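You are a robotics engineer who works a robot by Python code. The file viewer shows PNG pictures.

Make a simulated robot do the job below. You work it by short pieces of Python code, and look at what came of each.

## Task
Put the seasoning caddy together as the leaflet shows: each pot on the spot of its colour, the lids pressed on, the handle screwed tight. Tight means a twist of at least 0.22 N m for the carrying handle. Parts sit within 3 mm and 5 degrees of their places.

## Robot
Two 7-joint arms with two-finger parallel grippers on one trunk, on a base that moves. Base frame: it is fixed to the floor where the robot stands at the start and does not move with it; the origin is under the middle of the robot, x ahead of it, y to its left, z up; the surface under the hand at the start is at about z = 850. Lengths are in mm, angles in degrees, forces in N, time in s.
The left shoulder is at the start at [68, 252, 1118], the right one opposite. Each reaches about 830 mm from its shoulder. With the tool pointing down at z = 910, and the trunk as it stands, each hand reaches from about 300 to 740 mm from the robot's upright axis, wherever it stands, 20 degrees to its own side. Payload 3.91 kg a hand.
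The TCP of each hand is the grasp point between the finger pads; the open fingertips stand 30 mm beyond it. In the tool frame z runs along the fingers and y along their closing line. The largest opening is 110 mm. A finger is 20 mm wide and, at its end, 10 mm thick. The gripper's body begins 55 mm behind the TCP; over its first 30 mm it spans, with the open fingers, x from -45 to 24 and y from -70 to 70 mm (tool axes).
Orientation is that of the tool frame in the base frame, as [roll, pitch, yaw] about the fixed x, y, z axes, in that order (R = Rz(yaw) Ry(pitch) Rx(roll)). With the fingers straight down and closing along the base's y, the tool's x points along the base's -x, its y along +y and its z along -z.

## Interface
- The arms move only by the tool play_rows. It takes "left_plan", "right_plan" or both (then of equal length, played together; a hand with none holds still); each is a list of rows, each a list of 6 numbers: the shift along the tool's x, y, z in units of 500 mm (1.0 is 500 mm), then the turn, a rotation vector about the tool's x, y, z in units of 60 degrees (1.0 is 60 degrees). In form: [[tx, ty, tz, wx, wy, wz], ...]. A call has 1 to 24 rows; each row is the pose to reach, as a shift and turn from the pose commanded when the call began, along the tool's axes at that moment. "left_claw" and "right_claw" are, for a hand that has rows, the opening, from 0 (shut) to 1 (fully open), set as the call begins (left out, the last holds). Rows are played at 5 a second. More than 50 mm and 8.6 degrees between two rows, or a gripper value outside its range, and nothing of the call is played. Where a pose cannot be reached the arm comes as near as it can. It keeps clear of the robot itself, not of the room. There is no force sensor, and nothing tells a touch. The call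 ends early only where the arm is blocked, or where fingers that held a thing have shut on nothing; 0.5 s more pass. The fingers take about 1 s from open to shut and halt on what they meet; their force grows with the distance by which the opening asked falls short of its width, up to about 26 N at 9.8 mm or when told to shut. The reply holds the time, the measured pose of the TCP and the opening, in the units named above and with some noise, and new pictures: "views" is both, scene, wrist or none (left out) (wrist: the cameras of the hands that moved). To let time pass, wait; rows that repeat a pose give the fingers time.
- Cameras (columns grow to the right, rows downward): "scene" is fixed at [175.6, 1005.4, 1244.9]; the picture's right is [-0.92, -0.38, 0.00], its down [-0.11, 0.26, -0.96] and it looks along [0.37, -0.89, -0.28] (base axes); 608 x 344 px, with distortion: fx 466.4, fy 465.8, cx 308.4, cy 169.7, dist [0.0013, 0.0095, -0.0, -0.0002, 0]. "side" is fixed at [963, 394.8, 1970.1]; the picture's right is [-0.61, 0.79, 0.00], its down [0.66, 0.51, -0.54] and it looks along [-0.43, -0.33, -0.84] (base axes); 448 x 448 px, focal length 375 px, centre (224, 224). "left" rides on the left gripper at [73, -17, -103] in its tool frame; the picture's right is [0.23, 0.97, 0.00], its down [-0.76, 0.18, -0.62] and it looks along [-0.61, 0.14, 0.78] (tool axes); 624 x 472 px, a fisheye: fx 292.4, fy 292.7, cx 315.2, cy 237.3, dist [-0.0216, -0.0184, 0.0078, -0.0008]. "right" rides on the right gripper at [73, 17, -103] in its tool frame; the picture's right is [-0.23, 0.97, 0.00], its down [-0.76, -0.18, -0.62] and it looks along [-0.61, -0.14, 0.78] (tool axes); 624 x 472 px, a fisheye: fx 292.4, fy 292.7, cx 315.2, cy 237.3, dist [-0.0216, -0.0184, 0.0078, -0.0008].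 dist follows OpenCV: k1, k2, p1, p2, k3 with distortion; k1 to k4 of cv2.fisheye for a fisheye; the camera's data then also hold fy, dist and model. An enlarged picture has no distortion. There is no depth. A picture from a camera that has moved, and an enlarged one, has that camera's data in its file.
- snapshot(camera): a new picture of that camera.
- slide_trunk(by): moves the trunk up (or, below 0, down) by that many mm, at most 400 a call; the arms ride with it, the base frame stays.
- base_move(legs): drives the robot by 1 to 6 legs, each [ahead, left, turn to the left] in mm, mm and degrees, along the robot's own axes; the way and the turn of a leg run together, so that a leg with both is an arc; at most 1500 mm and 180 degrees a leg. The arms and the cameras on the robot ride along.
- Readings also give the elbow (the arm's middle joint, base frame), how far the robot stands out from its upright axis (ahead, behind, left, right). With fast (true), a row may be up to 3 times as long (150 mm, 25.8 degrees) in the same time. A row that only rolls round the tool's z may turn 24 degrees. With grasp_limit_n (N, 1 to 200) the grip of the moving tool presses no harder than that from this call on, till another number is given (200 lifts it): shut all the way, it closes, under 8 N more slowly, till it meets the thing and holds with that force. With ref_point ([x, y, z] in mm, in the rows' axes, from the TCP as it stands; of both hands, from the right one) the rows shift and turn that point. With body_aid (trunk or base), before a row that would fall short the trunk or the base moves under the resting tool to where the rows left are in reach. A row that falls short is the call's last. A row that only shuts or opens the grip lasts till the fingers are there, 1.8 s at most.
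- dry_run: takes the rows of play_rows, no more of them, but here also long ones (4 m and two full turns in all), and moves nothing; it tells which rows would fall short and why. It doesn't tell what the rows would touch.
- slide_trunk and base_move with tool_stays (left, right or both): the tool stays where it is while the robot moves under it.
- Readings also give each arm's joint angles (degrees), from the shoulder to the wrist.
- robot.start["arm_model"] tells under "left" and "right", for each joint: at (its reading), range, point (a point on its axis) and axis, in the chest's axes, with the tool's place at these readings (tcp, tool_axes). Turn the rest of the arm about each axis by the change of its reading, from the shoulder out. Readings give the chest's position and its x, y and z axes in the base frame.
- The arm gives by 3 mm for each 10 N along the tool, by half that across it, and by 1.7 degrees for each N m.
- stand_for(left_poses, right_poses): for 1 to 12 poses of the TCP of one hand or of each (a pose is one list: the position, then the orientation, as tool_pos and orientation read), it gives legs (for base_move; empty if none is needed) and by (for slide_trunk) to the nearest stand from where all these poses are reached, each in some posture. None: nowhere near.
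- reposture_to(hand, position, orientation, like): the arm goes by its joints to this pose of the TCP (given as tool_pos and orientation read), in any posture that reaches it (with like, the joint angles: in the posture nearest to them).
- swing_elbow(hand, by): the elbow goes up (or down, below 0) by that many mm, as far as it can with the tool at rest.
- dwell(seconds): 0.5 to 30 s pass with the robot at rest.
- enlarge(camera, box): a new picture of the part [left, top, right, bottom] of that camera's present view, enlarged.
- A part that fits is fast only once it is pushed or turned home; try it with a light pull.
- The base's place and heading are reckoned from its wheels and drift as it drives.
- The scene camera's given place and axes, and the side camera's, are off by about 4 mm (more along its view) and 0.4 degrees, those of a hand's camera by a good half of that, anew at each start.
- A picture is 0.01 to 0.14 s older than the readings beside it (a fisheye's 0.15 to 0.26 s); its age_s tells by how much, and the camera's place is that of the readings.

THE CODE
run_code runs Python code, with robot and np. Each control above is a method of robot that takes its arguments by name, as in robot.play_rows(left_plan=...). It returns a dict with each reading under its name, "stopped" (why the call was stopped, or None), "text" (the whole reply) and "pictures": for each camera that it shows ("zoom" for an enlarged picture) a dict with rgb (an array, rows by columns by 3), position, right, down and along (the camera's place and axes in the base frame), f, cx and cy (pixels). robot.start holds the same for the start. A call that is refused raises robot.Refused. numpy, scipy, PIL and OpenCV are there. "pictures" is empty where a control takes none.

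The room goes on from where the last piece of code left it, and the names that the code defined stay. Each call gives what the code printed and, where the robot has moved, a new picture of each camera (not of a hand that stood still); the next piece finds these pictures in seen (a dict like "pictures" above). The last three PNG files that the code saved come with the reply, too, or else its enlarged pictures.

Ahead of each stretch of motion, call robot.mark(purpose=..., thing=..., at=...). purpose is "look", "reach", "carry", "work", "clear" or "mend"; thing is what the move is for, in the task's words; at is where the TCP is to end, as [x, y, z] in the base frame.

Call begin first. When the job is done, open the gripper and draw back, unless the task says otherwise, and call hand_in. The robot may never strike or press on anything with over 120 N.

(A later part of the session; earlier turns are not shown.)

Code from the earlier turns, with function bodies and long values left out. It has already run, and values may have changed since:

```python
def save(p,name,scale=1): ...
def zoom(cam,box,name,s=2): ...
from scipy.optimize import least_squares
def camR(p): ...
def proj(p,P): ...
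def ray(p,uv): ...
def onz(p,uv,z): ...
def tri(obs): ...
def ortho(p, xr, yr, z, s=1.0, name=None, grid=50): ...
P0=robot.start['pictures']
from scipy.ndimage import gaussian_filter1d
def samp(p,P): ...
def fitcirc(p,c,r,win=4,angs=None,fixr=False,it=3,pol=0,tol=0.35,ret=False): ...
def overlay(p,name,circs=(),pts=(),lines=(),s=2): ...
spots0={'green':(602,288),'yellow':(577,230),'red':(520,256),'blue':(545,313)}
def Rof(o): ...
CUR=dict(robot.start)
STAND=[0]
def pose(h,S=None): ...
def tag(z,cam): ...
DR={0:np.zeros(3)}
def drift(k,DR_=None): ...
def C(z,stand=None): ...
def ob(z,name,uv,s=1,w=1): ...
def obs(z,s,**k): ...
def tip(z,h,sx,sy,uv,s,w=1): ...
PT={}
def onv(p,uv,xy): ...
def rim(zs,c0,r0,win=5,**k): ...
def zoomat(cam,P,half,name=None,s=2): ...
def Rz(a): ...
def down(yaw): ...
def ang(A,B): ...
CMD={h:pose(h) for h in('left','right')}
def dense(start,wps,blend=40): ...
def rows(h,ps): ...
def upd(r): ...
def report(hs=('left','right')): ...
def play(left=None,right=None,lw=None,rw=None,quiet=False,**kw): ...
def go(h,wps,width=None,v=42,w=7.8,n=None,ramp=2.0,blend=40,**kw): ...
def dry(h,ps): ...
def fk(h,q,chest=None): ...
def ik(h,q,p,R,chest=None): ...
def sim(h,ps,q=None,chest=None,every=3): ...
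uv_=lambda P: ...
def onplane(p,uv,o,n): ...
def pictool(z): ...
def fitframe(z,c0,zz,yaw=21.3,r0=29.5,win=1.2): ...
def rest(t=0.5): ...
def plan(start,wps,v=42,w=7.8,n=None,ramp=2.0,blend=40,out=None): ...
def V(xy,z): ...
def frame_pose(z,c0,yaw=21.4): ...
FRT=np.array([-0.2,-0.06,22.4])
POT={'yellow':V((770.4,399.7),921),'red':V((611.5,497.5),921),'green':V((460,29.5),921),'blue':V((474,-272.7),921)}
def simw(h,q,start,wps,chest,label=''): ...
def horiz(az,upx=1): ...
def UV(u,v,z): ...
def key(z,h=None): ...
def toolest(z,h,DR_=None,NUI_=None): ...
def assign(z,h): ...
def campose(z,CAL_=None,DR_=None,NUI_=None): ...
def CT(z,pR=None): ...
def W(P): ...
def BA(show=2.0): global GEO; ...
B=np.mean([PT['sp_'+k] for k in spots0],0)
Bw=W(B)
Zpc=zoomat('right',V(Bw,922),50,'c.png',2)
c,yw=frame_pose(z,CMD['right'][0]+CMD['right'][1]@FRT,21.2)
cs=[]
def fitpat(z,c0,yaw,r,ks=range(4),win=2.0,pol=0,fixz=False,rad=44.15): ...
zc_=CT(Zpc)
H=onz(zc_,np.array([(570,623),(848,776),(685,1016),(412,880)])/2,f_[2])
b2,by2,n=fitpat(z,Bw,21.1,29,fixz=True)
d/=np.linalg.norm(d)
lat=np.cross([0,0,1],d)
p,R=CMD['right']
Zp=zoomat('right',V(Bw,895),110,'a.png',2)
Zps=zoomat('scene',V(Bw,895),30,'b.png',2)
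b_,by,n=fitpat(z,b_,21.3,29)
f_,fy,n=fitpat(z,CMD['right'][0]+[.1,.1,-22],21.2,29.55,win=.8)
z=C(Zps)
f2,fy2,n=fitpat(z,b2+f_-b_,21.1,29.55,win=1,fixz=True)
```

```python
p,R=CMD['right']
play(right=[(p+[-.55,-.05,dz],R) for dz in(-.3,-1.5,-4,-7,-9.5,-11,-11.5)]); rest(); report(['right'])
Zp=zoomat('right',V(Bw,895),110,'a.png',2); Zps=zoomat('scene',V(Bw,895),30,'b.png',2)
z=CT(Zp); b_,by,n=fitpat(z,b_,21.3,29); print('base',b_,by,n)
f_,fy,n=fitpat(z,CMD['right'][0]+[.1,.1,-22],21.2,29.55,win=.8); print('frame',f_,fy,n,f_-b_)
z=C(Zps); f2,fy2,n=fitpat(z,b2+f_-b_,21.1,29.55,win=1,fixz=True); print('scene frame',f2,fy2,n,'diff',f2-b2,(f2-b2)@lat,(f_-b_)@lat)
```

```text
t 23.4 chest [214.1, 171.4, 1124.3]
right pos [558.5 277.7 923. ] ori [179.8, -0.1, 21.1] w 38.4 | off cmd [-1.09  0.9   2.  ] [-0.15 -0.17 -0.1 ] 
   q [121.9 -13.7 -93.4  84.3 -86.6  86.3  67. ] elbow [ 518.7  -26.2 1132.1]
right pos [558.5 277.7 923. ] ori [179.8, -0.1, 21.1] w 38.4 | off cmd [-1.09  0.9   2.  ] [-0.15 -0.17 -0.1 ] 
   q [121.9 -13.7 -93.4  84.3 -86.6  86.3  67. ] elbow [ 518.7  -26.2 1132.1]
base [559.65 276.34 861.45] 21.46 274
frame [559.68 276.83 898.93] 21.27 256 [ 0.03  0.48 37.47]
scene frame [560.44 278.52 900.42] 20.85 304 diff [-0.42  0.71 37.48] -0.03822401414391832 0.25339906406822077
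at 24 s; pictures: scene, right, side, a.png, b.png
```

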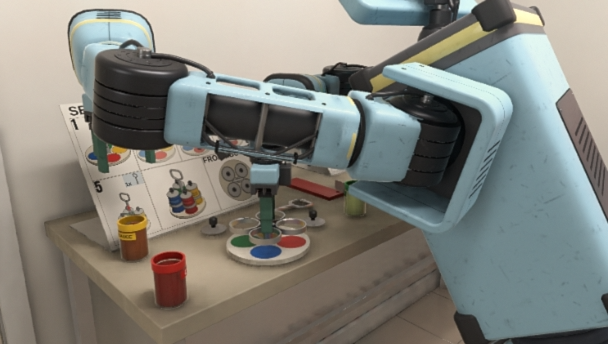

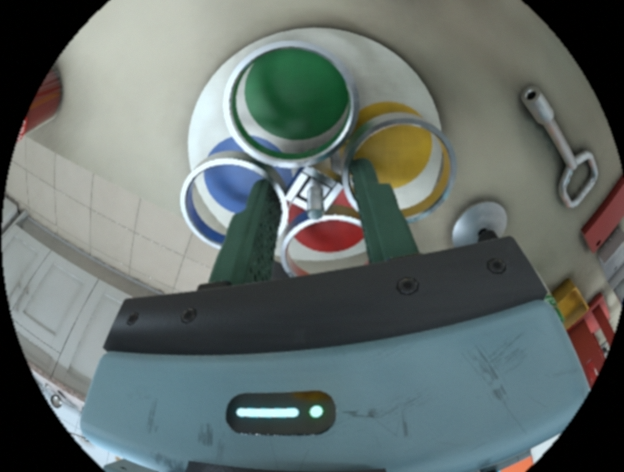

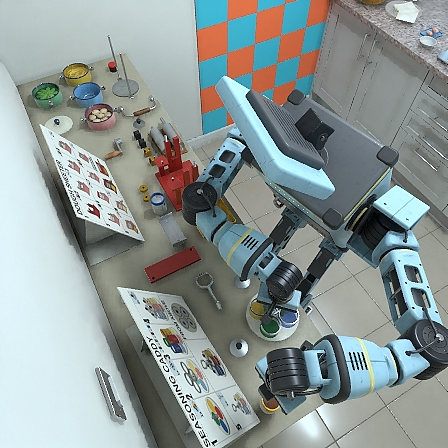

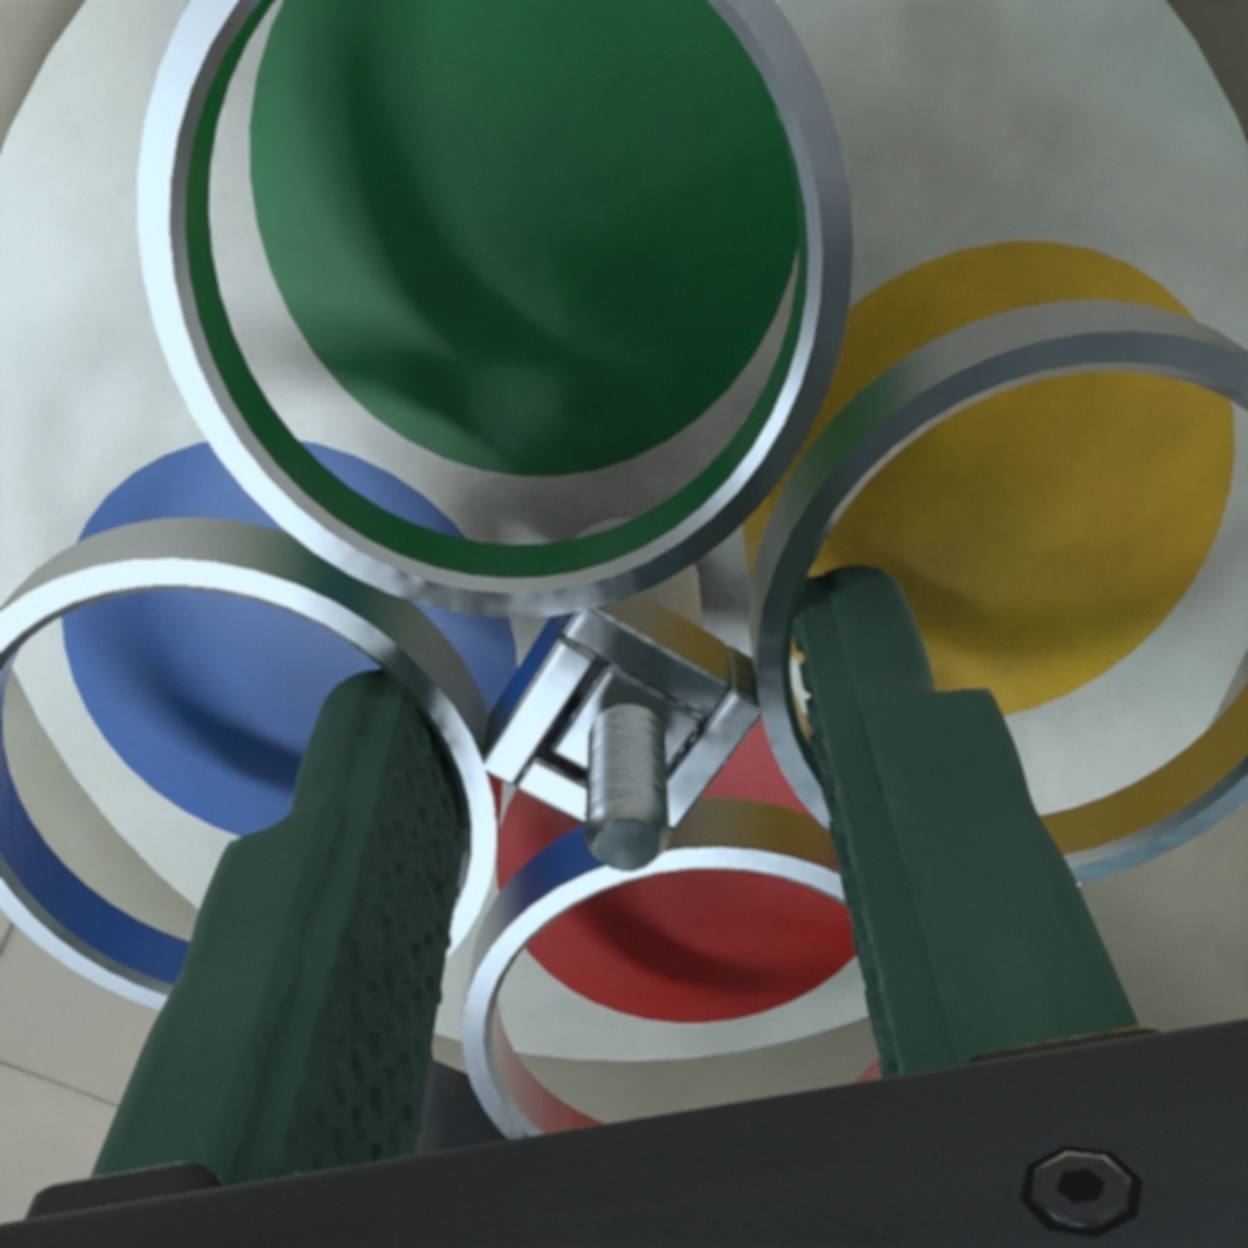

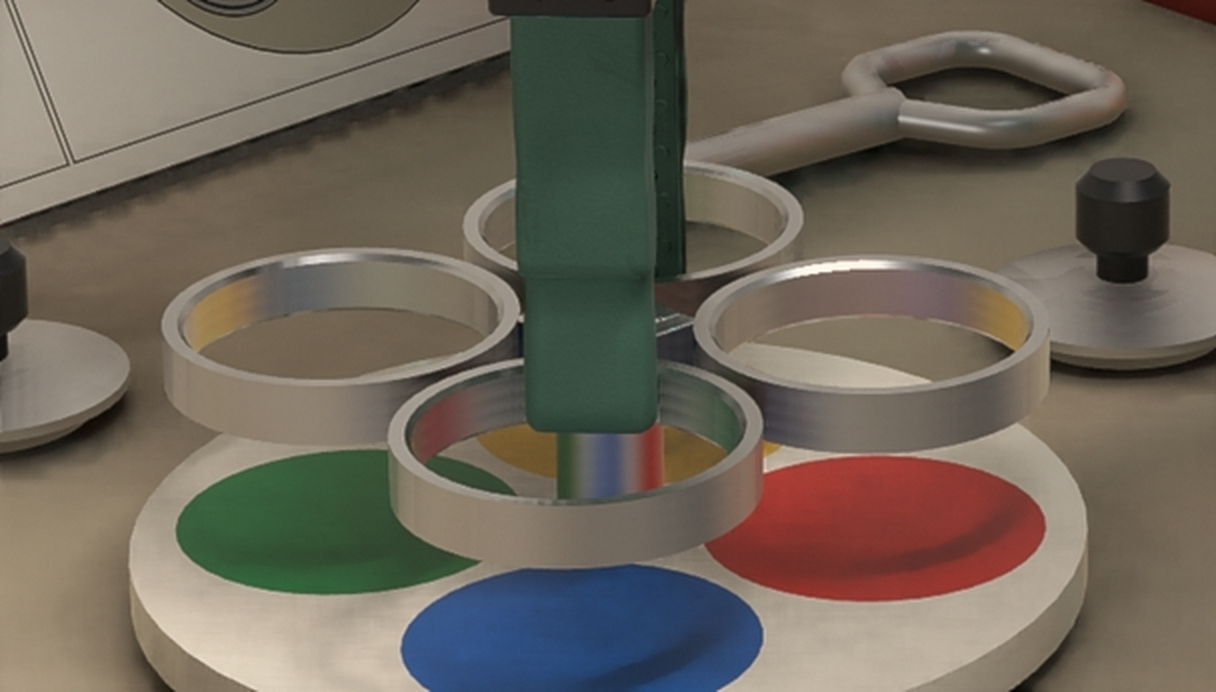

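```python
RING_R={k:b_+Rz(21.4+90*i)@[44.15,0,0] for i,k in enumerate(('green','blue','red','yellow'))}; BR=b_.copy()
X,e=tri([(C(P0['side']),(20+654/4.48,30+474/4.48)),(C(P0['right']),(97,125))]); print('far stud',X,uv_(X),e)
p,R=CMD['right']; PB=W(POT['blue'])
robot.mark(purpose='clear',thing='ring frame',at=list(map(float,p)))
play(right=[CMD['right']],rw=76,quiet=True)
robot.mark(purpose='reach',thing='blue pot',at=list(map(float,PB+[0,0,4])))
ps=plan(CMD['right'],[(p+[0,0,75],R,40),(V((570,-80),1010),down(-190),120),(V(PB,990),down(-203))]); sim('right',ps,every=4)
play(right=ps); rest()
Zk=zoomat('right',PB,70,'a.png',1.5); zoomat('scene',[380,-280,1060],60,'b.png')
```

```text
far stud [ 324.35 -341.74 1051.79] [ 434.03 -183.3 ] [1.9 1.9]
3 [561. 217. 998.] q [128.  -3. -87.  94. -80.  92.  72.] err 0.0 elbow [ 518.  -88. 1171.]
7 [ 566.   56. 1005.] q [128.  24. -86. 112. -79.  94.  77.] err 0.0 elbow [ 478. -239. 1169.]
11 [ 549. -103. 1005.] q [128.  51. -86. 121. -79.  96.  72.] err 0.0 elbow [ 375. -354. 1155.]
15 [ 487. -246.  992.] q [127.  78. -87. 125. -82.  99.  60.] err 0.0 elbow [ 231. -411. 1132.]
17 [ 477. -267.  990.] q [127.  82. -87. 125. -82.  99.  57.] err 0.0 elbow [ 210. -413. 1128.]
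t 28.7 chest [214.4, 170.6, 1127.7]
right pos [ 474.3 -265.7  992. ] ori [180.0, -0.1, -23.0] w 76.5 | off cmd [-2.43  1.57  2.  ] [-0.04 -0.09 -0.  ] 
   q [122.4  81.8 -82.  125.6 -82.6  99.4  57.8] elbow [ 207.6 -412.1 1131.7]
at 29 s; pictures: scene, right, side, a.png, b.png
```

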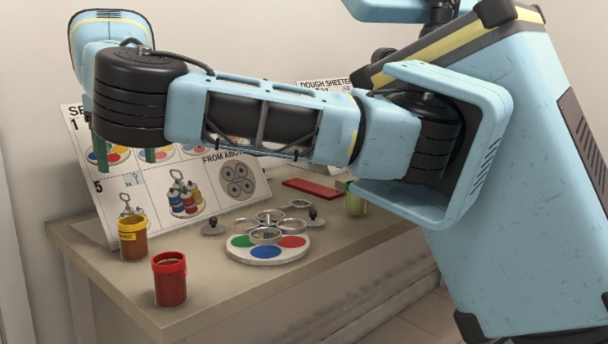

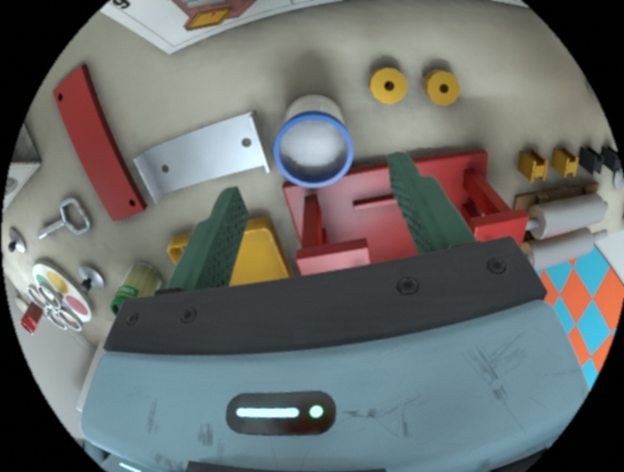

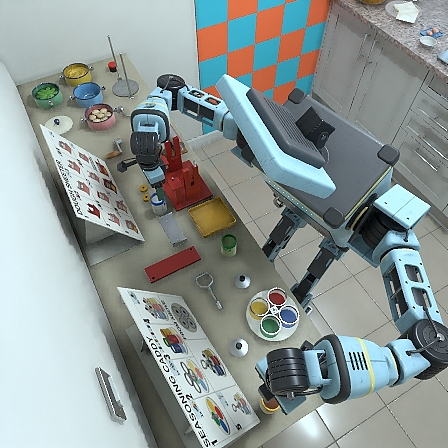

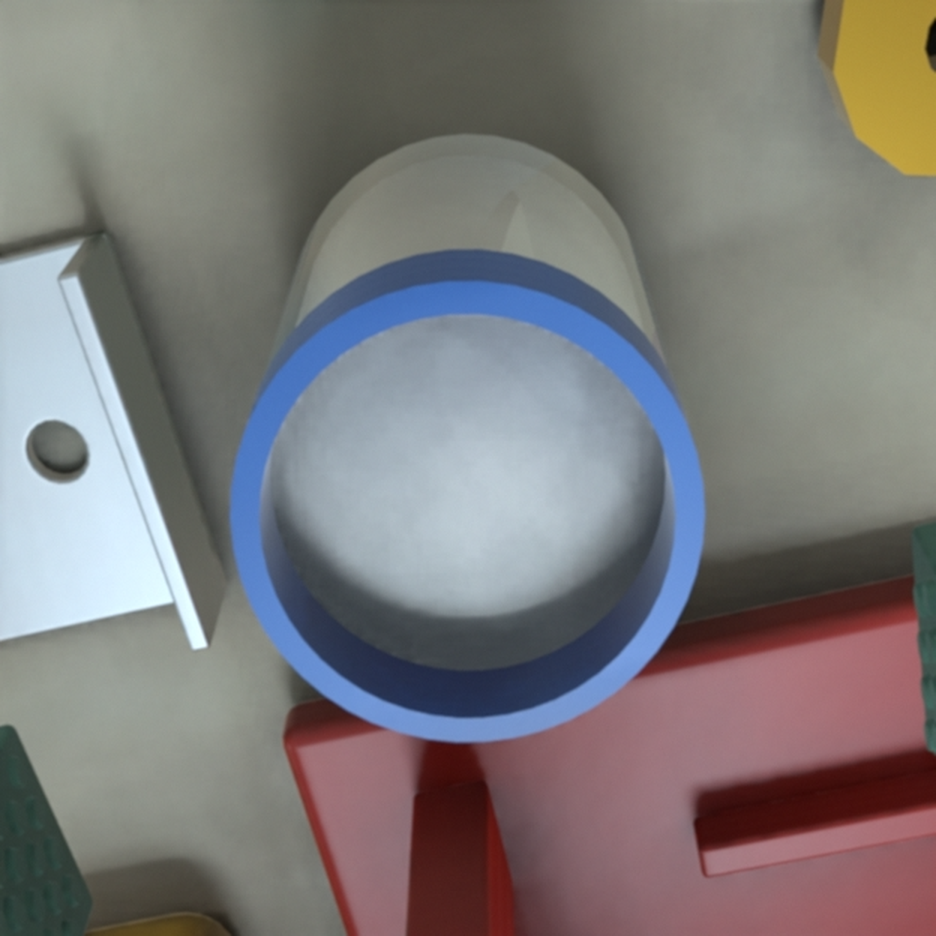

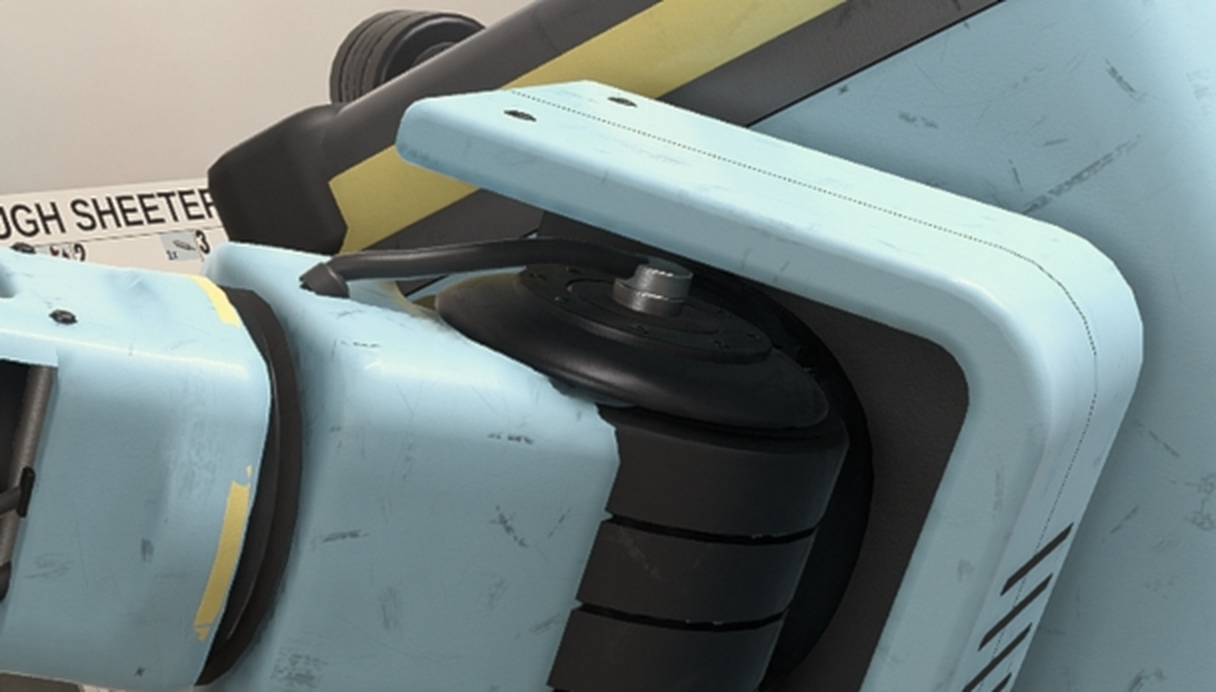

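```python
def circ3(z,c0,r,win=3,**k):
    "centre of a level circle of known radius"
    c,rr,n=fitcirc(z,c0,r,win=win,**k); o=z['position']; c=o+(c-o)*r/rr
    c,rr,n,_=fitcirc(z,c,r,win=.8,ret=True,**k); c=o+(c-o)*r/rr; return c,int(n)
z=CT(Zk); print(fitcirc(z,PB,22,win=2.5)); c,n=circ3(z,PB,21.95,win=2.5); print(c,n,circ3(z,c,25,win=1))
assert np.linalg.norm(c-PB)<4
r=robot.swing_elbow(hand='right',by=100); upd(r); print(r['stopped']); report(['right'])
ps=plan(CMD['right'],[(c+[0,0,4],CMD['right'][1])],v=25); sim('right',ps)
cB=c
zoomat('scene',[640,520,1210],75,'b.png');
```

```text
(array([ 478.76, -268.1 ,  921.  ]), np.float64(21.84), 116)
[ 478.49 -267.89  920.13] 116 (array([ 478.57, -267.98,  920.58]), 120)
None
right pos [ 474.4 -265.7  991.9] ori [179.9, -0.1, -23.0] w 76.5 | off cmd [-2.33  1.57  1.9 ] [-0.13 -0.05 -0.  ] 
   q [122.4  81.8 -82.  125.6 -82.6  99.4  57.8] elbow [ 207.6 -412.1 1131.7]
2 [ 478. -268.  952.] q [118.  82. -85. 126. -87.  94.  57.] err 0.0 elbow [ 207. -414. 1121.]
5 [ 478. -268.  924.] q [115.  82. -88. 126. -91.  90.  57.] err 0.0 elbow [ 207. -414. 1116.]
at 31 s; pictures: scene, side, b.png
```

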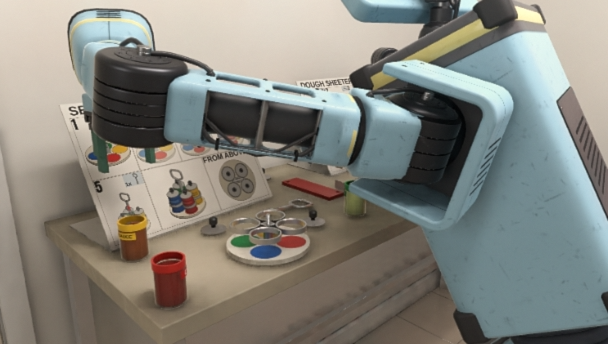

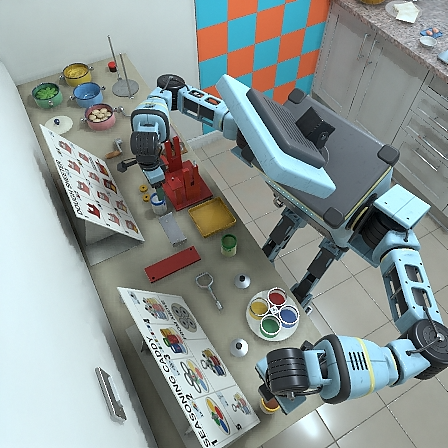

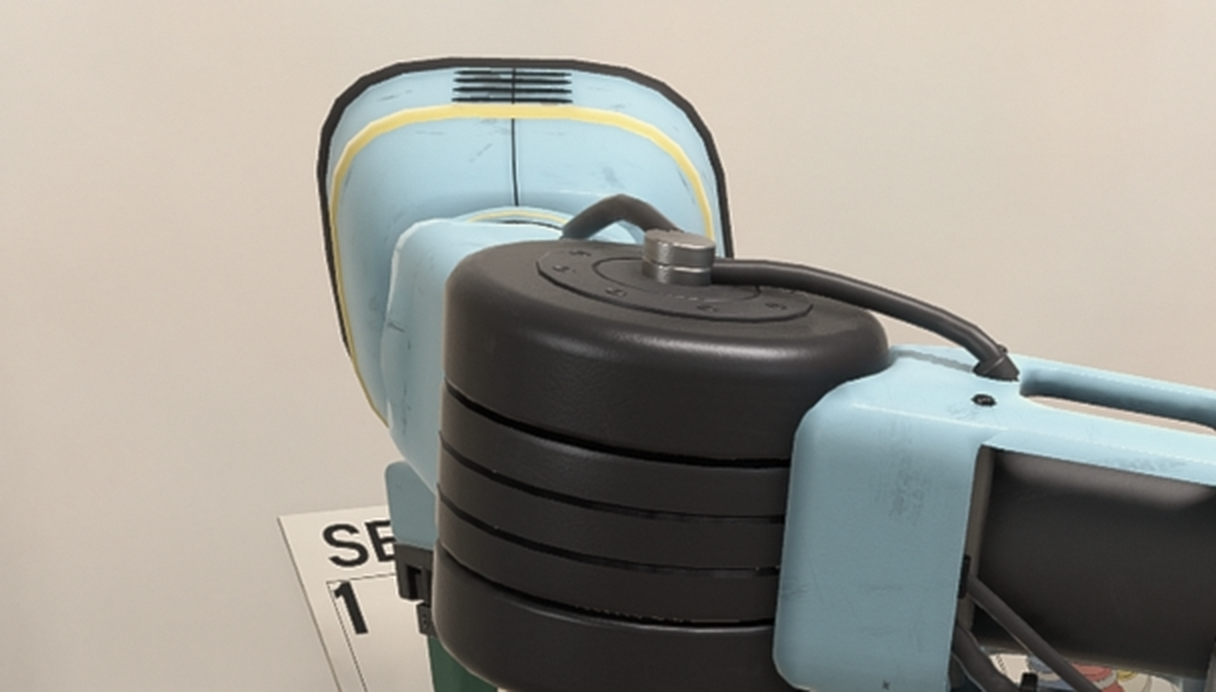

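```python
print(r['text'])
Zfa=zoomat('scene',[640,520,1210],75); z=C(Zfa)
P,Q,pts,axs=fk('left',CUR['left_joint angles']); print(pts)
for t in(80,110,140):
    X=pts[5]+(pts[4]-pts[5])/np.linalg.norm(pts[4]-pts[5])*t; print(t,X,proj(z,X)*2,onv(z,np.array((515,57))/2,X),onv(z,np.array((318,200))/2,X),onv(z,np.array((733,255))/2,X))
Zs=zoomat('side',[400,-310,1120],55); P,Q,pts,axs=fk('right',CUR['right_joint angles']); print(pts)
overlay(C(Zs),'a.png',pts=list(pts)+[W([324,-342,1051])]+[pts[5]+(pts[4]-pts[5])/np.linalg.norm(pts[4]-pts[5])*t for t in(50,100,150)])
for q4 in (2,10,15,20,30,40): 
    q=list(CUR['right_joint angles']); q[3]=q4; pts=fk('right',q)[2]; print(q4,np.linalg.norm(pts[5]-pts[1]))
```

```text
clock: 30.8
left_tool_pos: [771.5, 399.4, 1049.9]
left_orientation: [179.8, -0.1, 160.5]
left_width: 76.0
left_joint angles: [133.0, 48.1, -91.0, 85.1, 98.9, -100.7, 27.9]
left_elbow: [545.1, 600.9, 1181.9]
right_tool_pos: [474.4, -265.7, 991.9]
right_orientation: [179.9, -0.1, -23.0]
right_width: 76.5
right_joint angles: [122.4, 81.8, -82.0, 125.6, -82.6, 99.4, 57.8]
right_elbow: [207.6, -412.1, 1131.7]
right hand out of reach, approached as far as the arm can: row 1
trunk travel left (down, up): [-381.0, 133.0]
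robot x, y, heading: [167.6, 178.3, -9.7]
stands out: [613.0, 297.0, 548.0, 646.0]
chest position: [214.5, 170.6, 1127.7]
chest axes: [[0.8672, -0.1485, -0.4753], [0.1688, 0.9856, 0.0], [0.4685, -0.0802, 0.8798]]
[[ 262.57  347.01 1118.19]
 [ 274.38  416.   1118.19]
 [ 350.52  478.36 1135.01]
 [ 546.21  600.41 1179.41]
 [ 632.81  549.92 1202.17]
 [ 771.61  398.63 1240.71]
 [ 771.62  398.74 1185.67]]
80 [ 718.45  456.57 1225.95] [[536.82 247.39]] [   0.25 1282.71] [  60.13 1240.36] [ -58.88 1223.07]
110 [ 698.52  478.29 1220.41] [[535.69 268.67]] [  -0.74 1281.27] [  56.86 1240.53] [ -57.63 1223.9 ]
140 [ 678.59  500.02 1214.88] [[534.48 291.6 ]] [  -1.73 1279.84] [  53.6 1240.7] [ -56.38 1224.72]
[[ 201.12  -11.75 1118.19]
 [ 189.31  -80.74 1118.19]
 [ 186.63 -180.52 1119.15]
 [ 209.77 -414.09 1127.71]
 [ 305.85 -383.68 1147.7 ]
 [ 475.29 -266.29 1181.68]
 [ 475.31 -266.38 1126.65]]
2 640.8638681625852
10 642.7220348772015
15 642.295926894542
20 640.6492552236484
30 633.7091448639108
40 621.9547509061268
at 31 s; pictures: a.png
```

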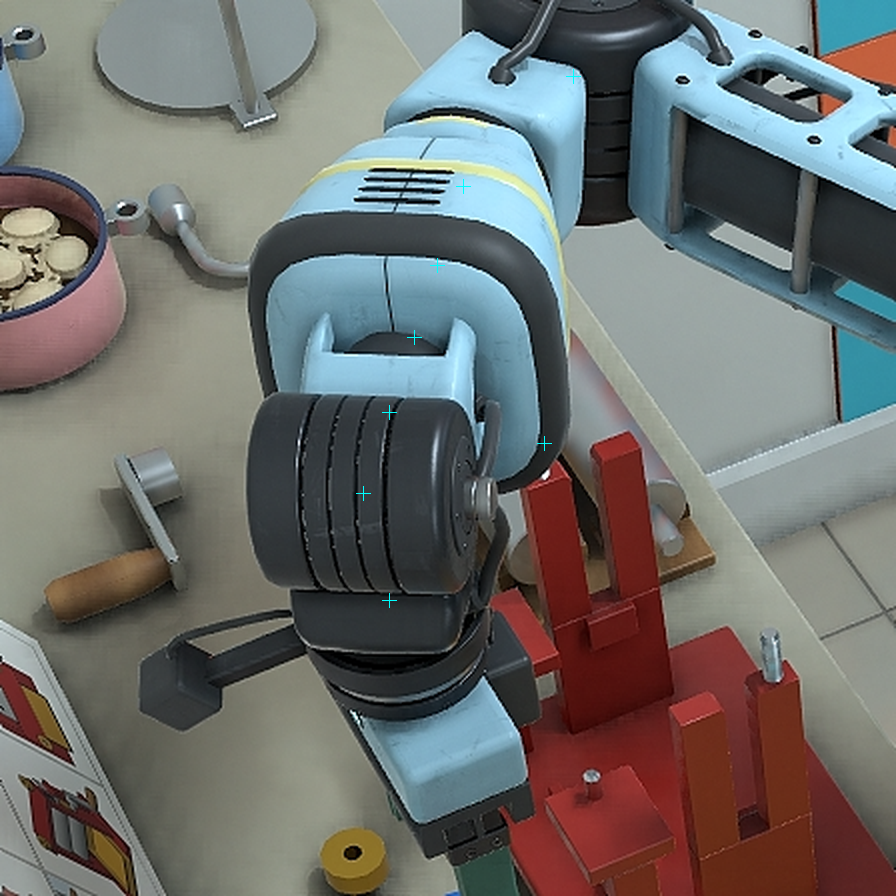

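```python
P,Q,pts,axs=fk('left',CUR['left_joint angles']); d=(pts[4]-pts[5])/np.linalg.norm(pts[4]-pts[5]); s_=np.cross(d,[0,0,1]); s_/=np.linalg.norm(s_); up=np.cross(s_,d)
Zs2=zoomat('side',pts[5]+d*140,70)
overlay(C(Zs2),'a.png',pts=[pts[5]+d*t+s_*w for t in(60,90,120,150,180,210) for w in(-60,-40,0,40,60)])
for by in (0,):
    pz=[float(x) for x in np.r_[cB+[0,0,8],180,0,-23]]; print(robot.stand_for(right_poses=[pz])['text'])
```

```text
legs: []
by: 0.0
at 31 s; pictures: scene, side, a.png
```

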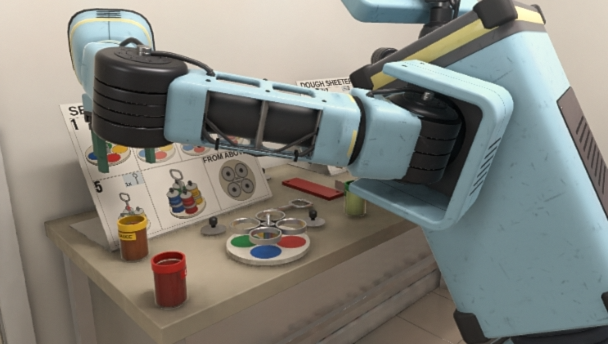

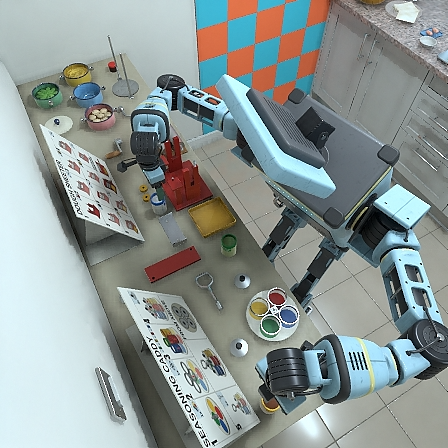

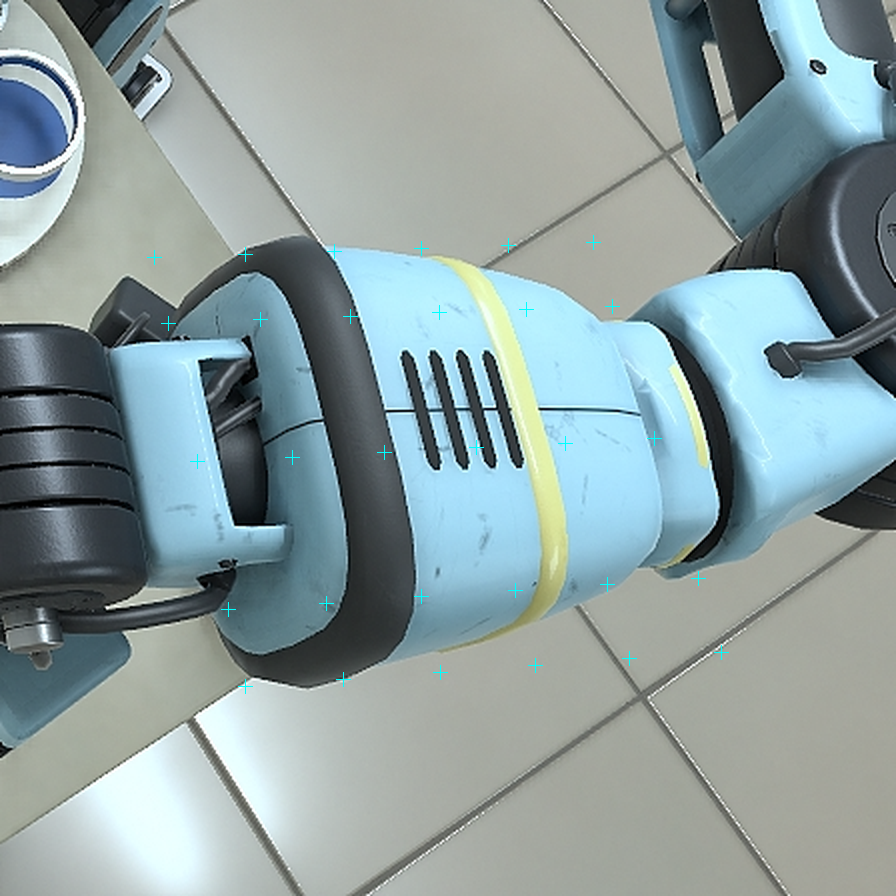

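```python
go('right',[(cB+[0,0,8],CMD['right'][1])],v=20)
play(right=[CMD['right']],rw=0)
def inhand(h,r=21.95,dz=8,name='a.png',half=95):
    p,R=CMD[h]; c0=p+R@[0,0,dz]; Z=zoomat(h,p+R@[0,0,dz+10],half,name,1.5); c,n=circ3(CT(Z),c0,r,win=2); t=R.T@(c-p); print('in hand',t,n); return t,Z
tB,Z=inhand('right')
```

```text
rows 6
t 32.4 chest [214.5, 170.6, 1127.7]
right pos [ 475.4 -266.2  928.4] ori [179.9, -0.1, -23.0] w 76.5 | off cmd [-3.09  1.69  0.27] [-0.13 -0.05 -0.  ] 
   q [114.5  82.7 -85.8 126.6 -90.3  90.6  57.3] elbow [ 204.6 -415.1 1114.9]
t 33.4 chest [214.5, 170.5, 1127.7]
right pos [ 475.4 -266.3  928.3] ori [179.9, -0.1, -23.0] w 49.2 | off cmd [-3.09  1.59  0.17] [-0.13 -0.05 -0.  ] 
   q [114.5  82.7 -85.8 126.6 -90.3  90.6  57.3] elbow [ 204.6 -415.1 1114.9]
in hand [1.03 0.   6.69] 116
at 33 s; pictures: scene, right, side, a.png
```

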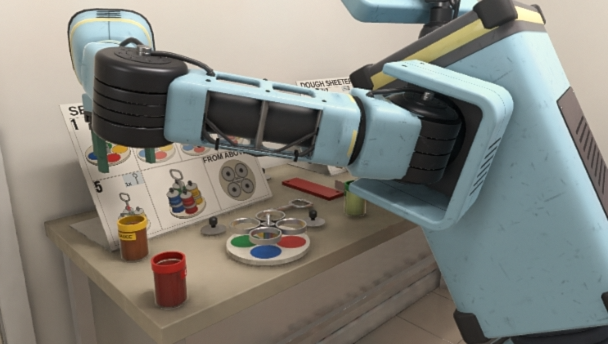

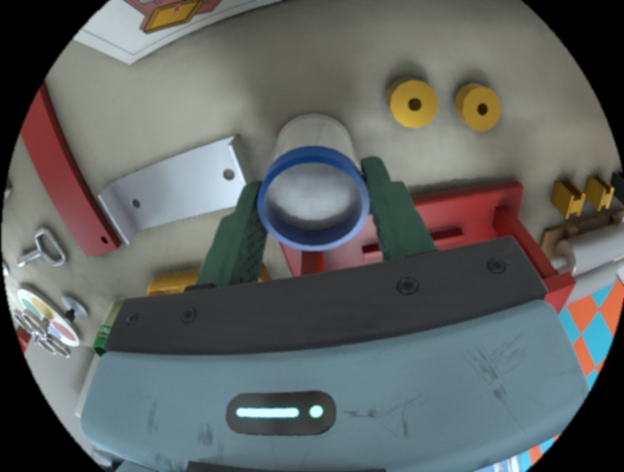

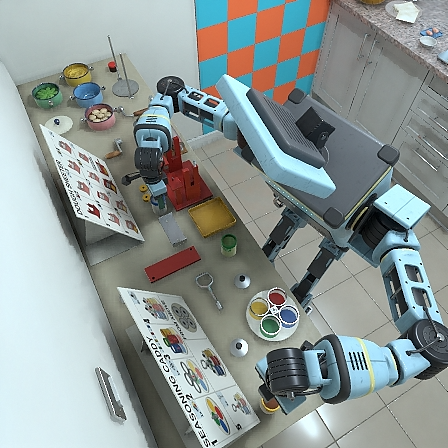

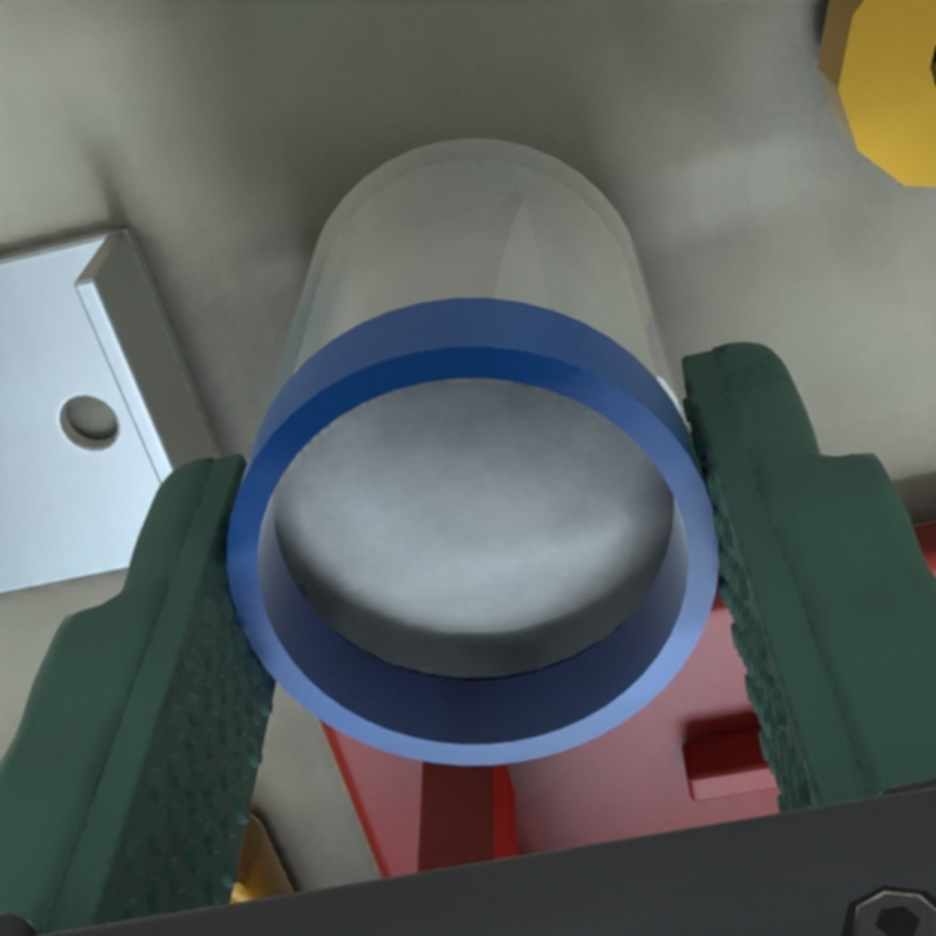

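```python
p,R=CMD['right']; R2=down(-200); tgt=V(RING_R['blue'],899+6+71.2)-R2@tB
ps=plan(CMD['right'],[(p+[4,-2,92],R,60),(V((575,-70),1022),down(-202),120),(V(tgt,1020),R2,30),(tgt,R2)],v=38,ramp=3)
print(len(ps)); sim('right',ps+[(tgt-[0,0,44],R2)],every=5)
r=robot.dry_run(right_plan=rows('right',ps[1::2]+[ps[-1],(tgt-[0,0,44],R2)])); print(r['text'])
def potcheck(h,spot,t0,bc):
    p,R=CMD[h]; Z=zoomat(h,p+R@[0,0,55],125,'a.png',1.6); z=CT(Z)
    c,n=circ3(z,p+R@t0,21.95,win=1.5); print('rim',c,n,'in hand',R.T@(c-p))
    b,by,n=fitpat(z,bc,21.3,29,win=3); print('base',b,by,n)
    f,fy,n=fitpat(z,b+[0,0,37.4],by-.2,29.55,win=1,fixz=True); print('frame',f,fy,n)
    k=('green','blue','red','yellow').index(spot); ring=f+Rz(fy+90*k)@[44.15,0,0]; print('ring',ring,'rim-ring',c-ring)
    Zs=zoomat('scene',V(ring,925),34,None); zs=C(Zs); off=W(B)-b
    overlay(zs,'b.png',circs=[(c+off,25),(c+off-[0,0,71.2],25),(ring+off,29.55)])
    return c,ring,b,z,zs
if 'every row' in r['text']:
    robot.mark(purpose='carry',thing='blue pot to the blue spot',at=list(map(float,tgt-[0,0,44])))
    play(right=ps); rest()
    c,ring,b,z,zs=potcheck('right','blue',tB,BR)
```

```text
22
4 [ 509. -213. 1021.] q [124.  70. -79. 123. -79. 103.  68.] err 0.0 elbow [ 277. -403. 1138.]
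9 [ 566.  -33. 1022.] q [125.  38. -81. 116. -79.  99.  91.] err 0.0 elbow [ 433. -306. 1156.]
14 [ 556.  155. 1021.] q [127.   7. -83. 103. -80.  96. 108.] err 0.0 elbow [ 512. -148. 1173.]
19 [543. 317. 997.] q [127. -20. -86.  78. -82.  93. 109.] err 0.0 elbow [ 507.   11. 1167.]
22 [543. 318. 939.] q [122. -20. -91.  79. -86.  88. 110.] err 0.0 elbow [ 510.   11. 1137.]
right hand would fall short: row 10, 11, 12, 13 (row 10: the arm would meet the robot's body; short by 52.0 mm and 0.0 degrees; no clear posture reaches the last pose from here; it does with the base 71.0 mm ahead and 71.0 to the left; it does with the tool turned by [14.0, -5.0, 0.0] degrees about the base axes; with body_aid the robot looks for a place from which the rows are in reach)
at 33 s; pictures: scene, side
```

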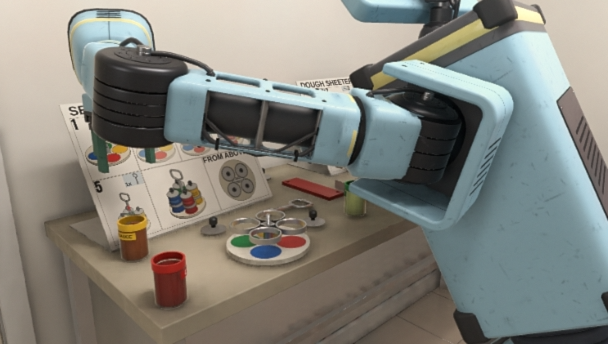

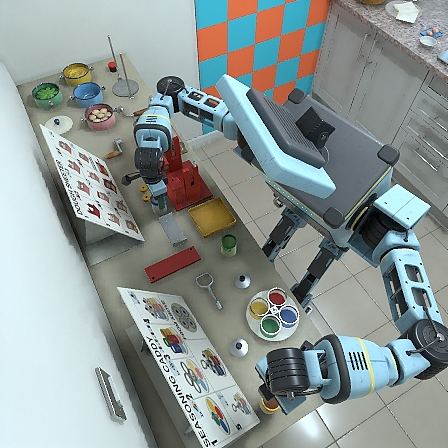

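```python
ax=np.array([167.6,178.3,0]); ch=(np.array(CUR['chest position']),np.array(CUR['chest axes']).T); ch2=(ax+Rz(12)@(ch[0]-ax),Rz(12)@ch[1])
mid=ax+Rz(-12)@(V(tgt,1018)+[2,-8,0]-ax)
ps=plan(CMD['right'],[(p+[4,-2,92],R,60),(V((575,-70),1022),down(-205),120),(mid,down(-210))],v=38,ramp=3)
q=sim('right',ps,every=10); sim('right',[(V(tgt,1018),R2),(tgt-[0,0,44],R2)],q=q,chest=ch2,every=1)
r=robot.dry_run(right_plan=rows('right',ps)); print(r['text'])
def rebase(r,stay=()):
    old=(np.array(CUR['robot x, y, heading']),{h:pose(h) for h in CMD}); upd(r); new=np.array(CUR['robot x, y, heading']); d=Rz(new[2]-old[0][2])
    for h in CMD:
        if h not in stay: CMD[h]=(d@(CMD[h][0]-V(old[0],0))+V(new,0),d@CMD[h][1])
    k=STAND[0]; STAND[0]=k+1; DR[k+1]=DR[k].copy()
if 'every row' in r['text']:
    robot.mark(purpose='carry',thing='blue pot to the blue spot',at=list(map(float,tgt-[0,0,44])))
    r=play(right=ps)
    if not r['stopped']:
        r=robot.base_move(legs=[[0,0,12]],tool_stays='left'); print(r['text']); rebase(r,('left',)); report()
```

```text
9 [ 568.  -35. 1021.] q [125.  38. -81. 116. -79.  99.  95.] err 0.0 elbow [ 432. -307. 1156.]
18 [ 564.  229. 1018.] q [128.  -5. -84.  90. -80.  95. 117.] err 0.0 elbow [ 518.  -75. 1176.]
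0 [ 543.  318. 1018.] q [128.  -7. -84.  89. -80.  95. 119.] err 0.0 elbow [ 561.   11. 1177.]
1 [543. 318. 939.] q [121.  -7. -91.  91. -87.  89. 120.] err 0.0 elbow [ 566.   10. 1135.]
every row is in reach
t 37.7 chest [214.3, 169.9, 1126.3]
right pos [ 564.   230.  1019.6] ori [-179.9, -0.3, -30.0] w 49.2 | off cmd [0.32 1.45 1.6 ] [-0.06 -0.31  0.  ] 
   q [128.6  -5.6 -84.1  90.2 -80.2  94.8 117.1] elbow [ 520.5  -73.5 1175.3]
clock: 40.0
left_tool_pos: [772.8, 397.3, 1049.9]
left_orientation: [-179.9, 0.1, 160.2]
left_width: 76.0
left_joint angles: [130.5, 27.0, -89.4, 68.2, 98.1, -99.6, 20.2]
left_elbow: [521.2, 570.4, 1186.5]
right_tool_pos: [545.5, 308.7, 1016.9]
right_orientation: [-180.0, -0.2, -18.3]
right_width: 49.2
right_joint angles: [128.2, -5.6, -84.4, 90.3, -80.4, 94.6, 117.0]
right_elbow: [560.7, 1.6, 1178.9]
trunk travel left (down, up): [-383.0, 131.0]
robot x, y, heading: [161.1, 181.6, 1.8]
stands out: [668.0, 297.0, 444.0, 312.0]
chest position: [215.2, 180.9, 1128.5]
chest axes: [[0.8799, 0.0302, -0.4741], [-0.0342, 0.9994, 0.0001], [0.4739, 0.0162, 0.8805]]
left pos [ 772.8  397.3 1049.9] ori [-179.9, 0.1, 160.2] w 76.0 | off cmd [ 1.75 -2.84 -0.1 ] [-0.13 -0.06 -0.08] 
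   q [130.5  27.  -89.4  68.2  98.1 -99.6  20.2] elbow [ 521.2  570.4 1186.5]
right pos [ 545.5  308.7 1016.9] ori [-180.0, -0.2, -18.3] w 49.2 | off cmd [ 6.3  -1.11 -1.1 ] [-0.06 -0.19  0.2 ] 
   q [128.2  -5.6 -84.4  90.3 -80.4  94.6 117. ] elbow [ 560.7    1.6 1178.9]
at 40 s; pictures: scene, right, left, side
```

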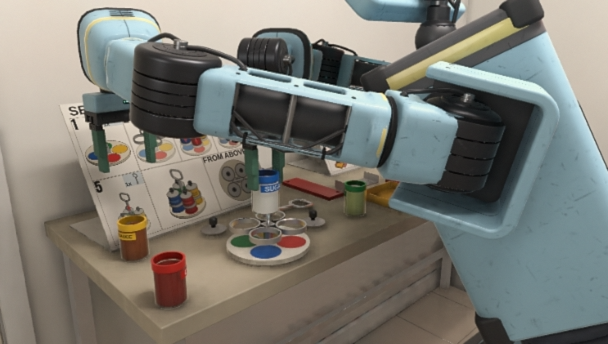

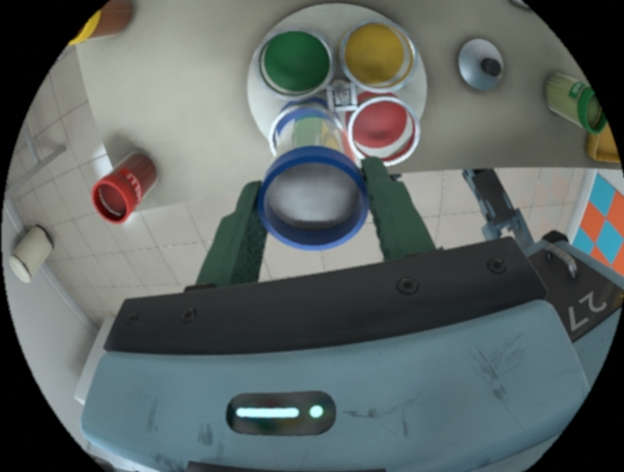

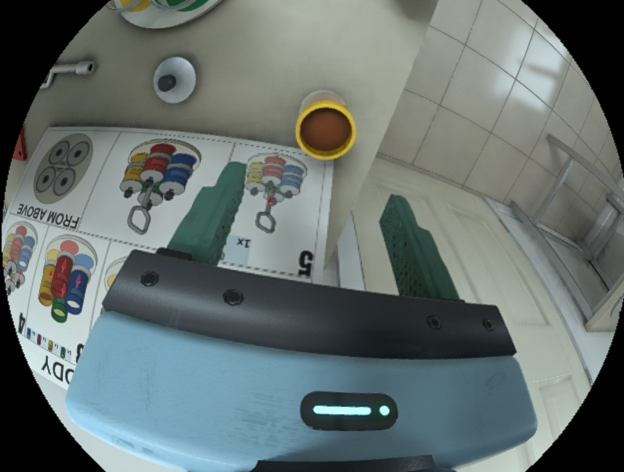

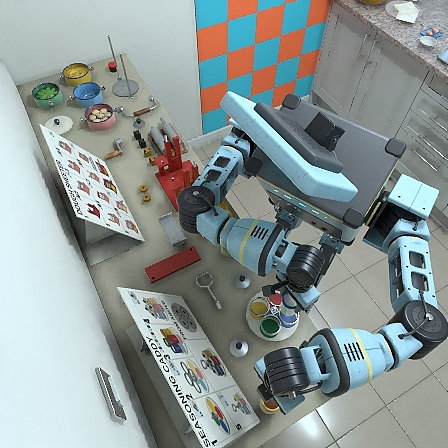

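```python
CMD['right']=(np.array([545.6,308.4,1017.3]),down(-198.25))
rest(); report(['right'])
def potcheck(h,spot,t0,bc,win=3):
    p,R=CMD[h]; Z=zoomat(h,p+R@[0,0,20],95); z=CT(Z)
    c,n=circ3(z,p+R@t0,21.95,win=1.5); print('rim',c,n,'in hand',R.T@(c-p))
    Z=zoomat(h,V(bc,885),115); z=CT(Z)
    b,by,n=fitpat(z,bc,21.3,29,win=win); print('base',b,by,n)
    f,fy,n=fitpat(z,b+[0,0,37.4],by-.2,29.55,win=1,fixz=True); print('frame',f,fy,n)
    k=('green','blue','red','yellow').index(spot); ring=f+Rz(fy+90*k)@[44.15,0,0]; print('ring',ring,'rim-ring',c-ring)
    overlay(z,'a.png',circs=[(c-[0,0,71.2],25)]+[(f+Rz(fy+90*k)@[44.15,0,0],29.55) for k in range(4)],s=1.6)
    Zs=zoomat('scene',V(ring,(c[2]+860)/2),40,None); zs=C(Zs); off=W(B)-b
    overlay(zs,'b.png',circs=[(c+off,25),(c+off-[0,0,71.2],25),(ring+off,29.55)])
    return c,ring,b,z,zs
c,ring,b,z,zs=potcheck('right','blue',tB,BR,5)
```

```text
right pos [ 545.5  308.7 1016.9] ori [-180.0, -0.2, -18.3] w 49.2 | off cmd [-0.1  0.3 -0.4] [-0.06 -0.19 -0.05] 
   q [128.2  -5.5 -84.4  90.3 -80.4  94.6 117. ] elbow [ 560.7    1.6 1178.9]
rim [ 546.64  308.04 1010.69] 116 in hand [1.1  0.02 6.61]
base [559.17 277.22 864.7 ] 23.17 150
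frame [559.66 276.77 901.52] 21.7 132
ring [543.34 317.8  901.52] rim-ring [  3.3   -9.75 109.16]
at 41 s; pictures: scene, side, a.png, b.png
```

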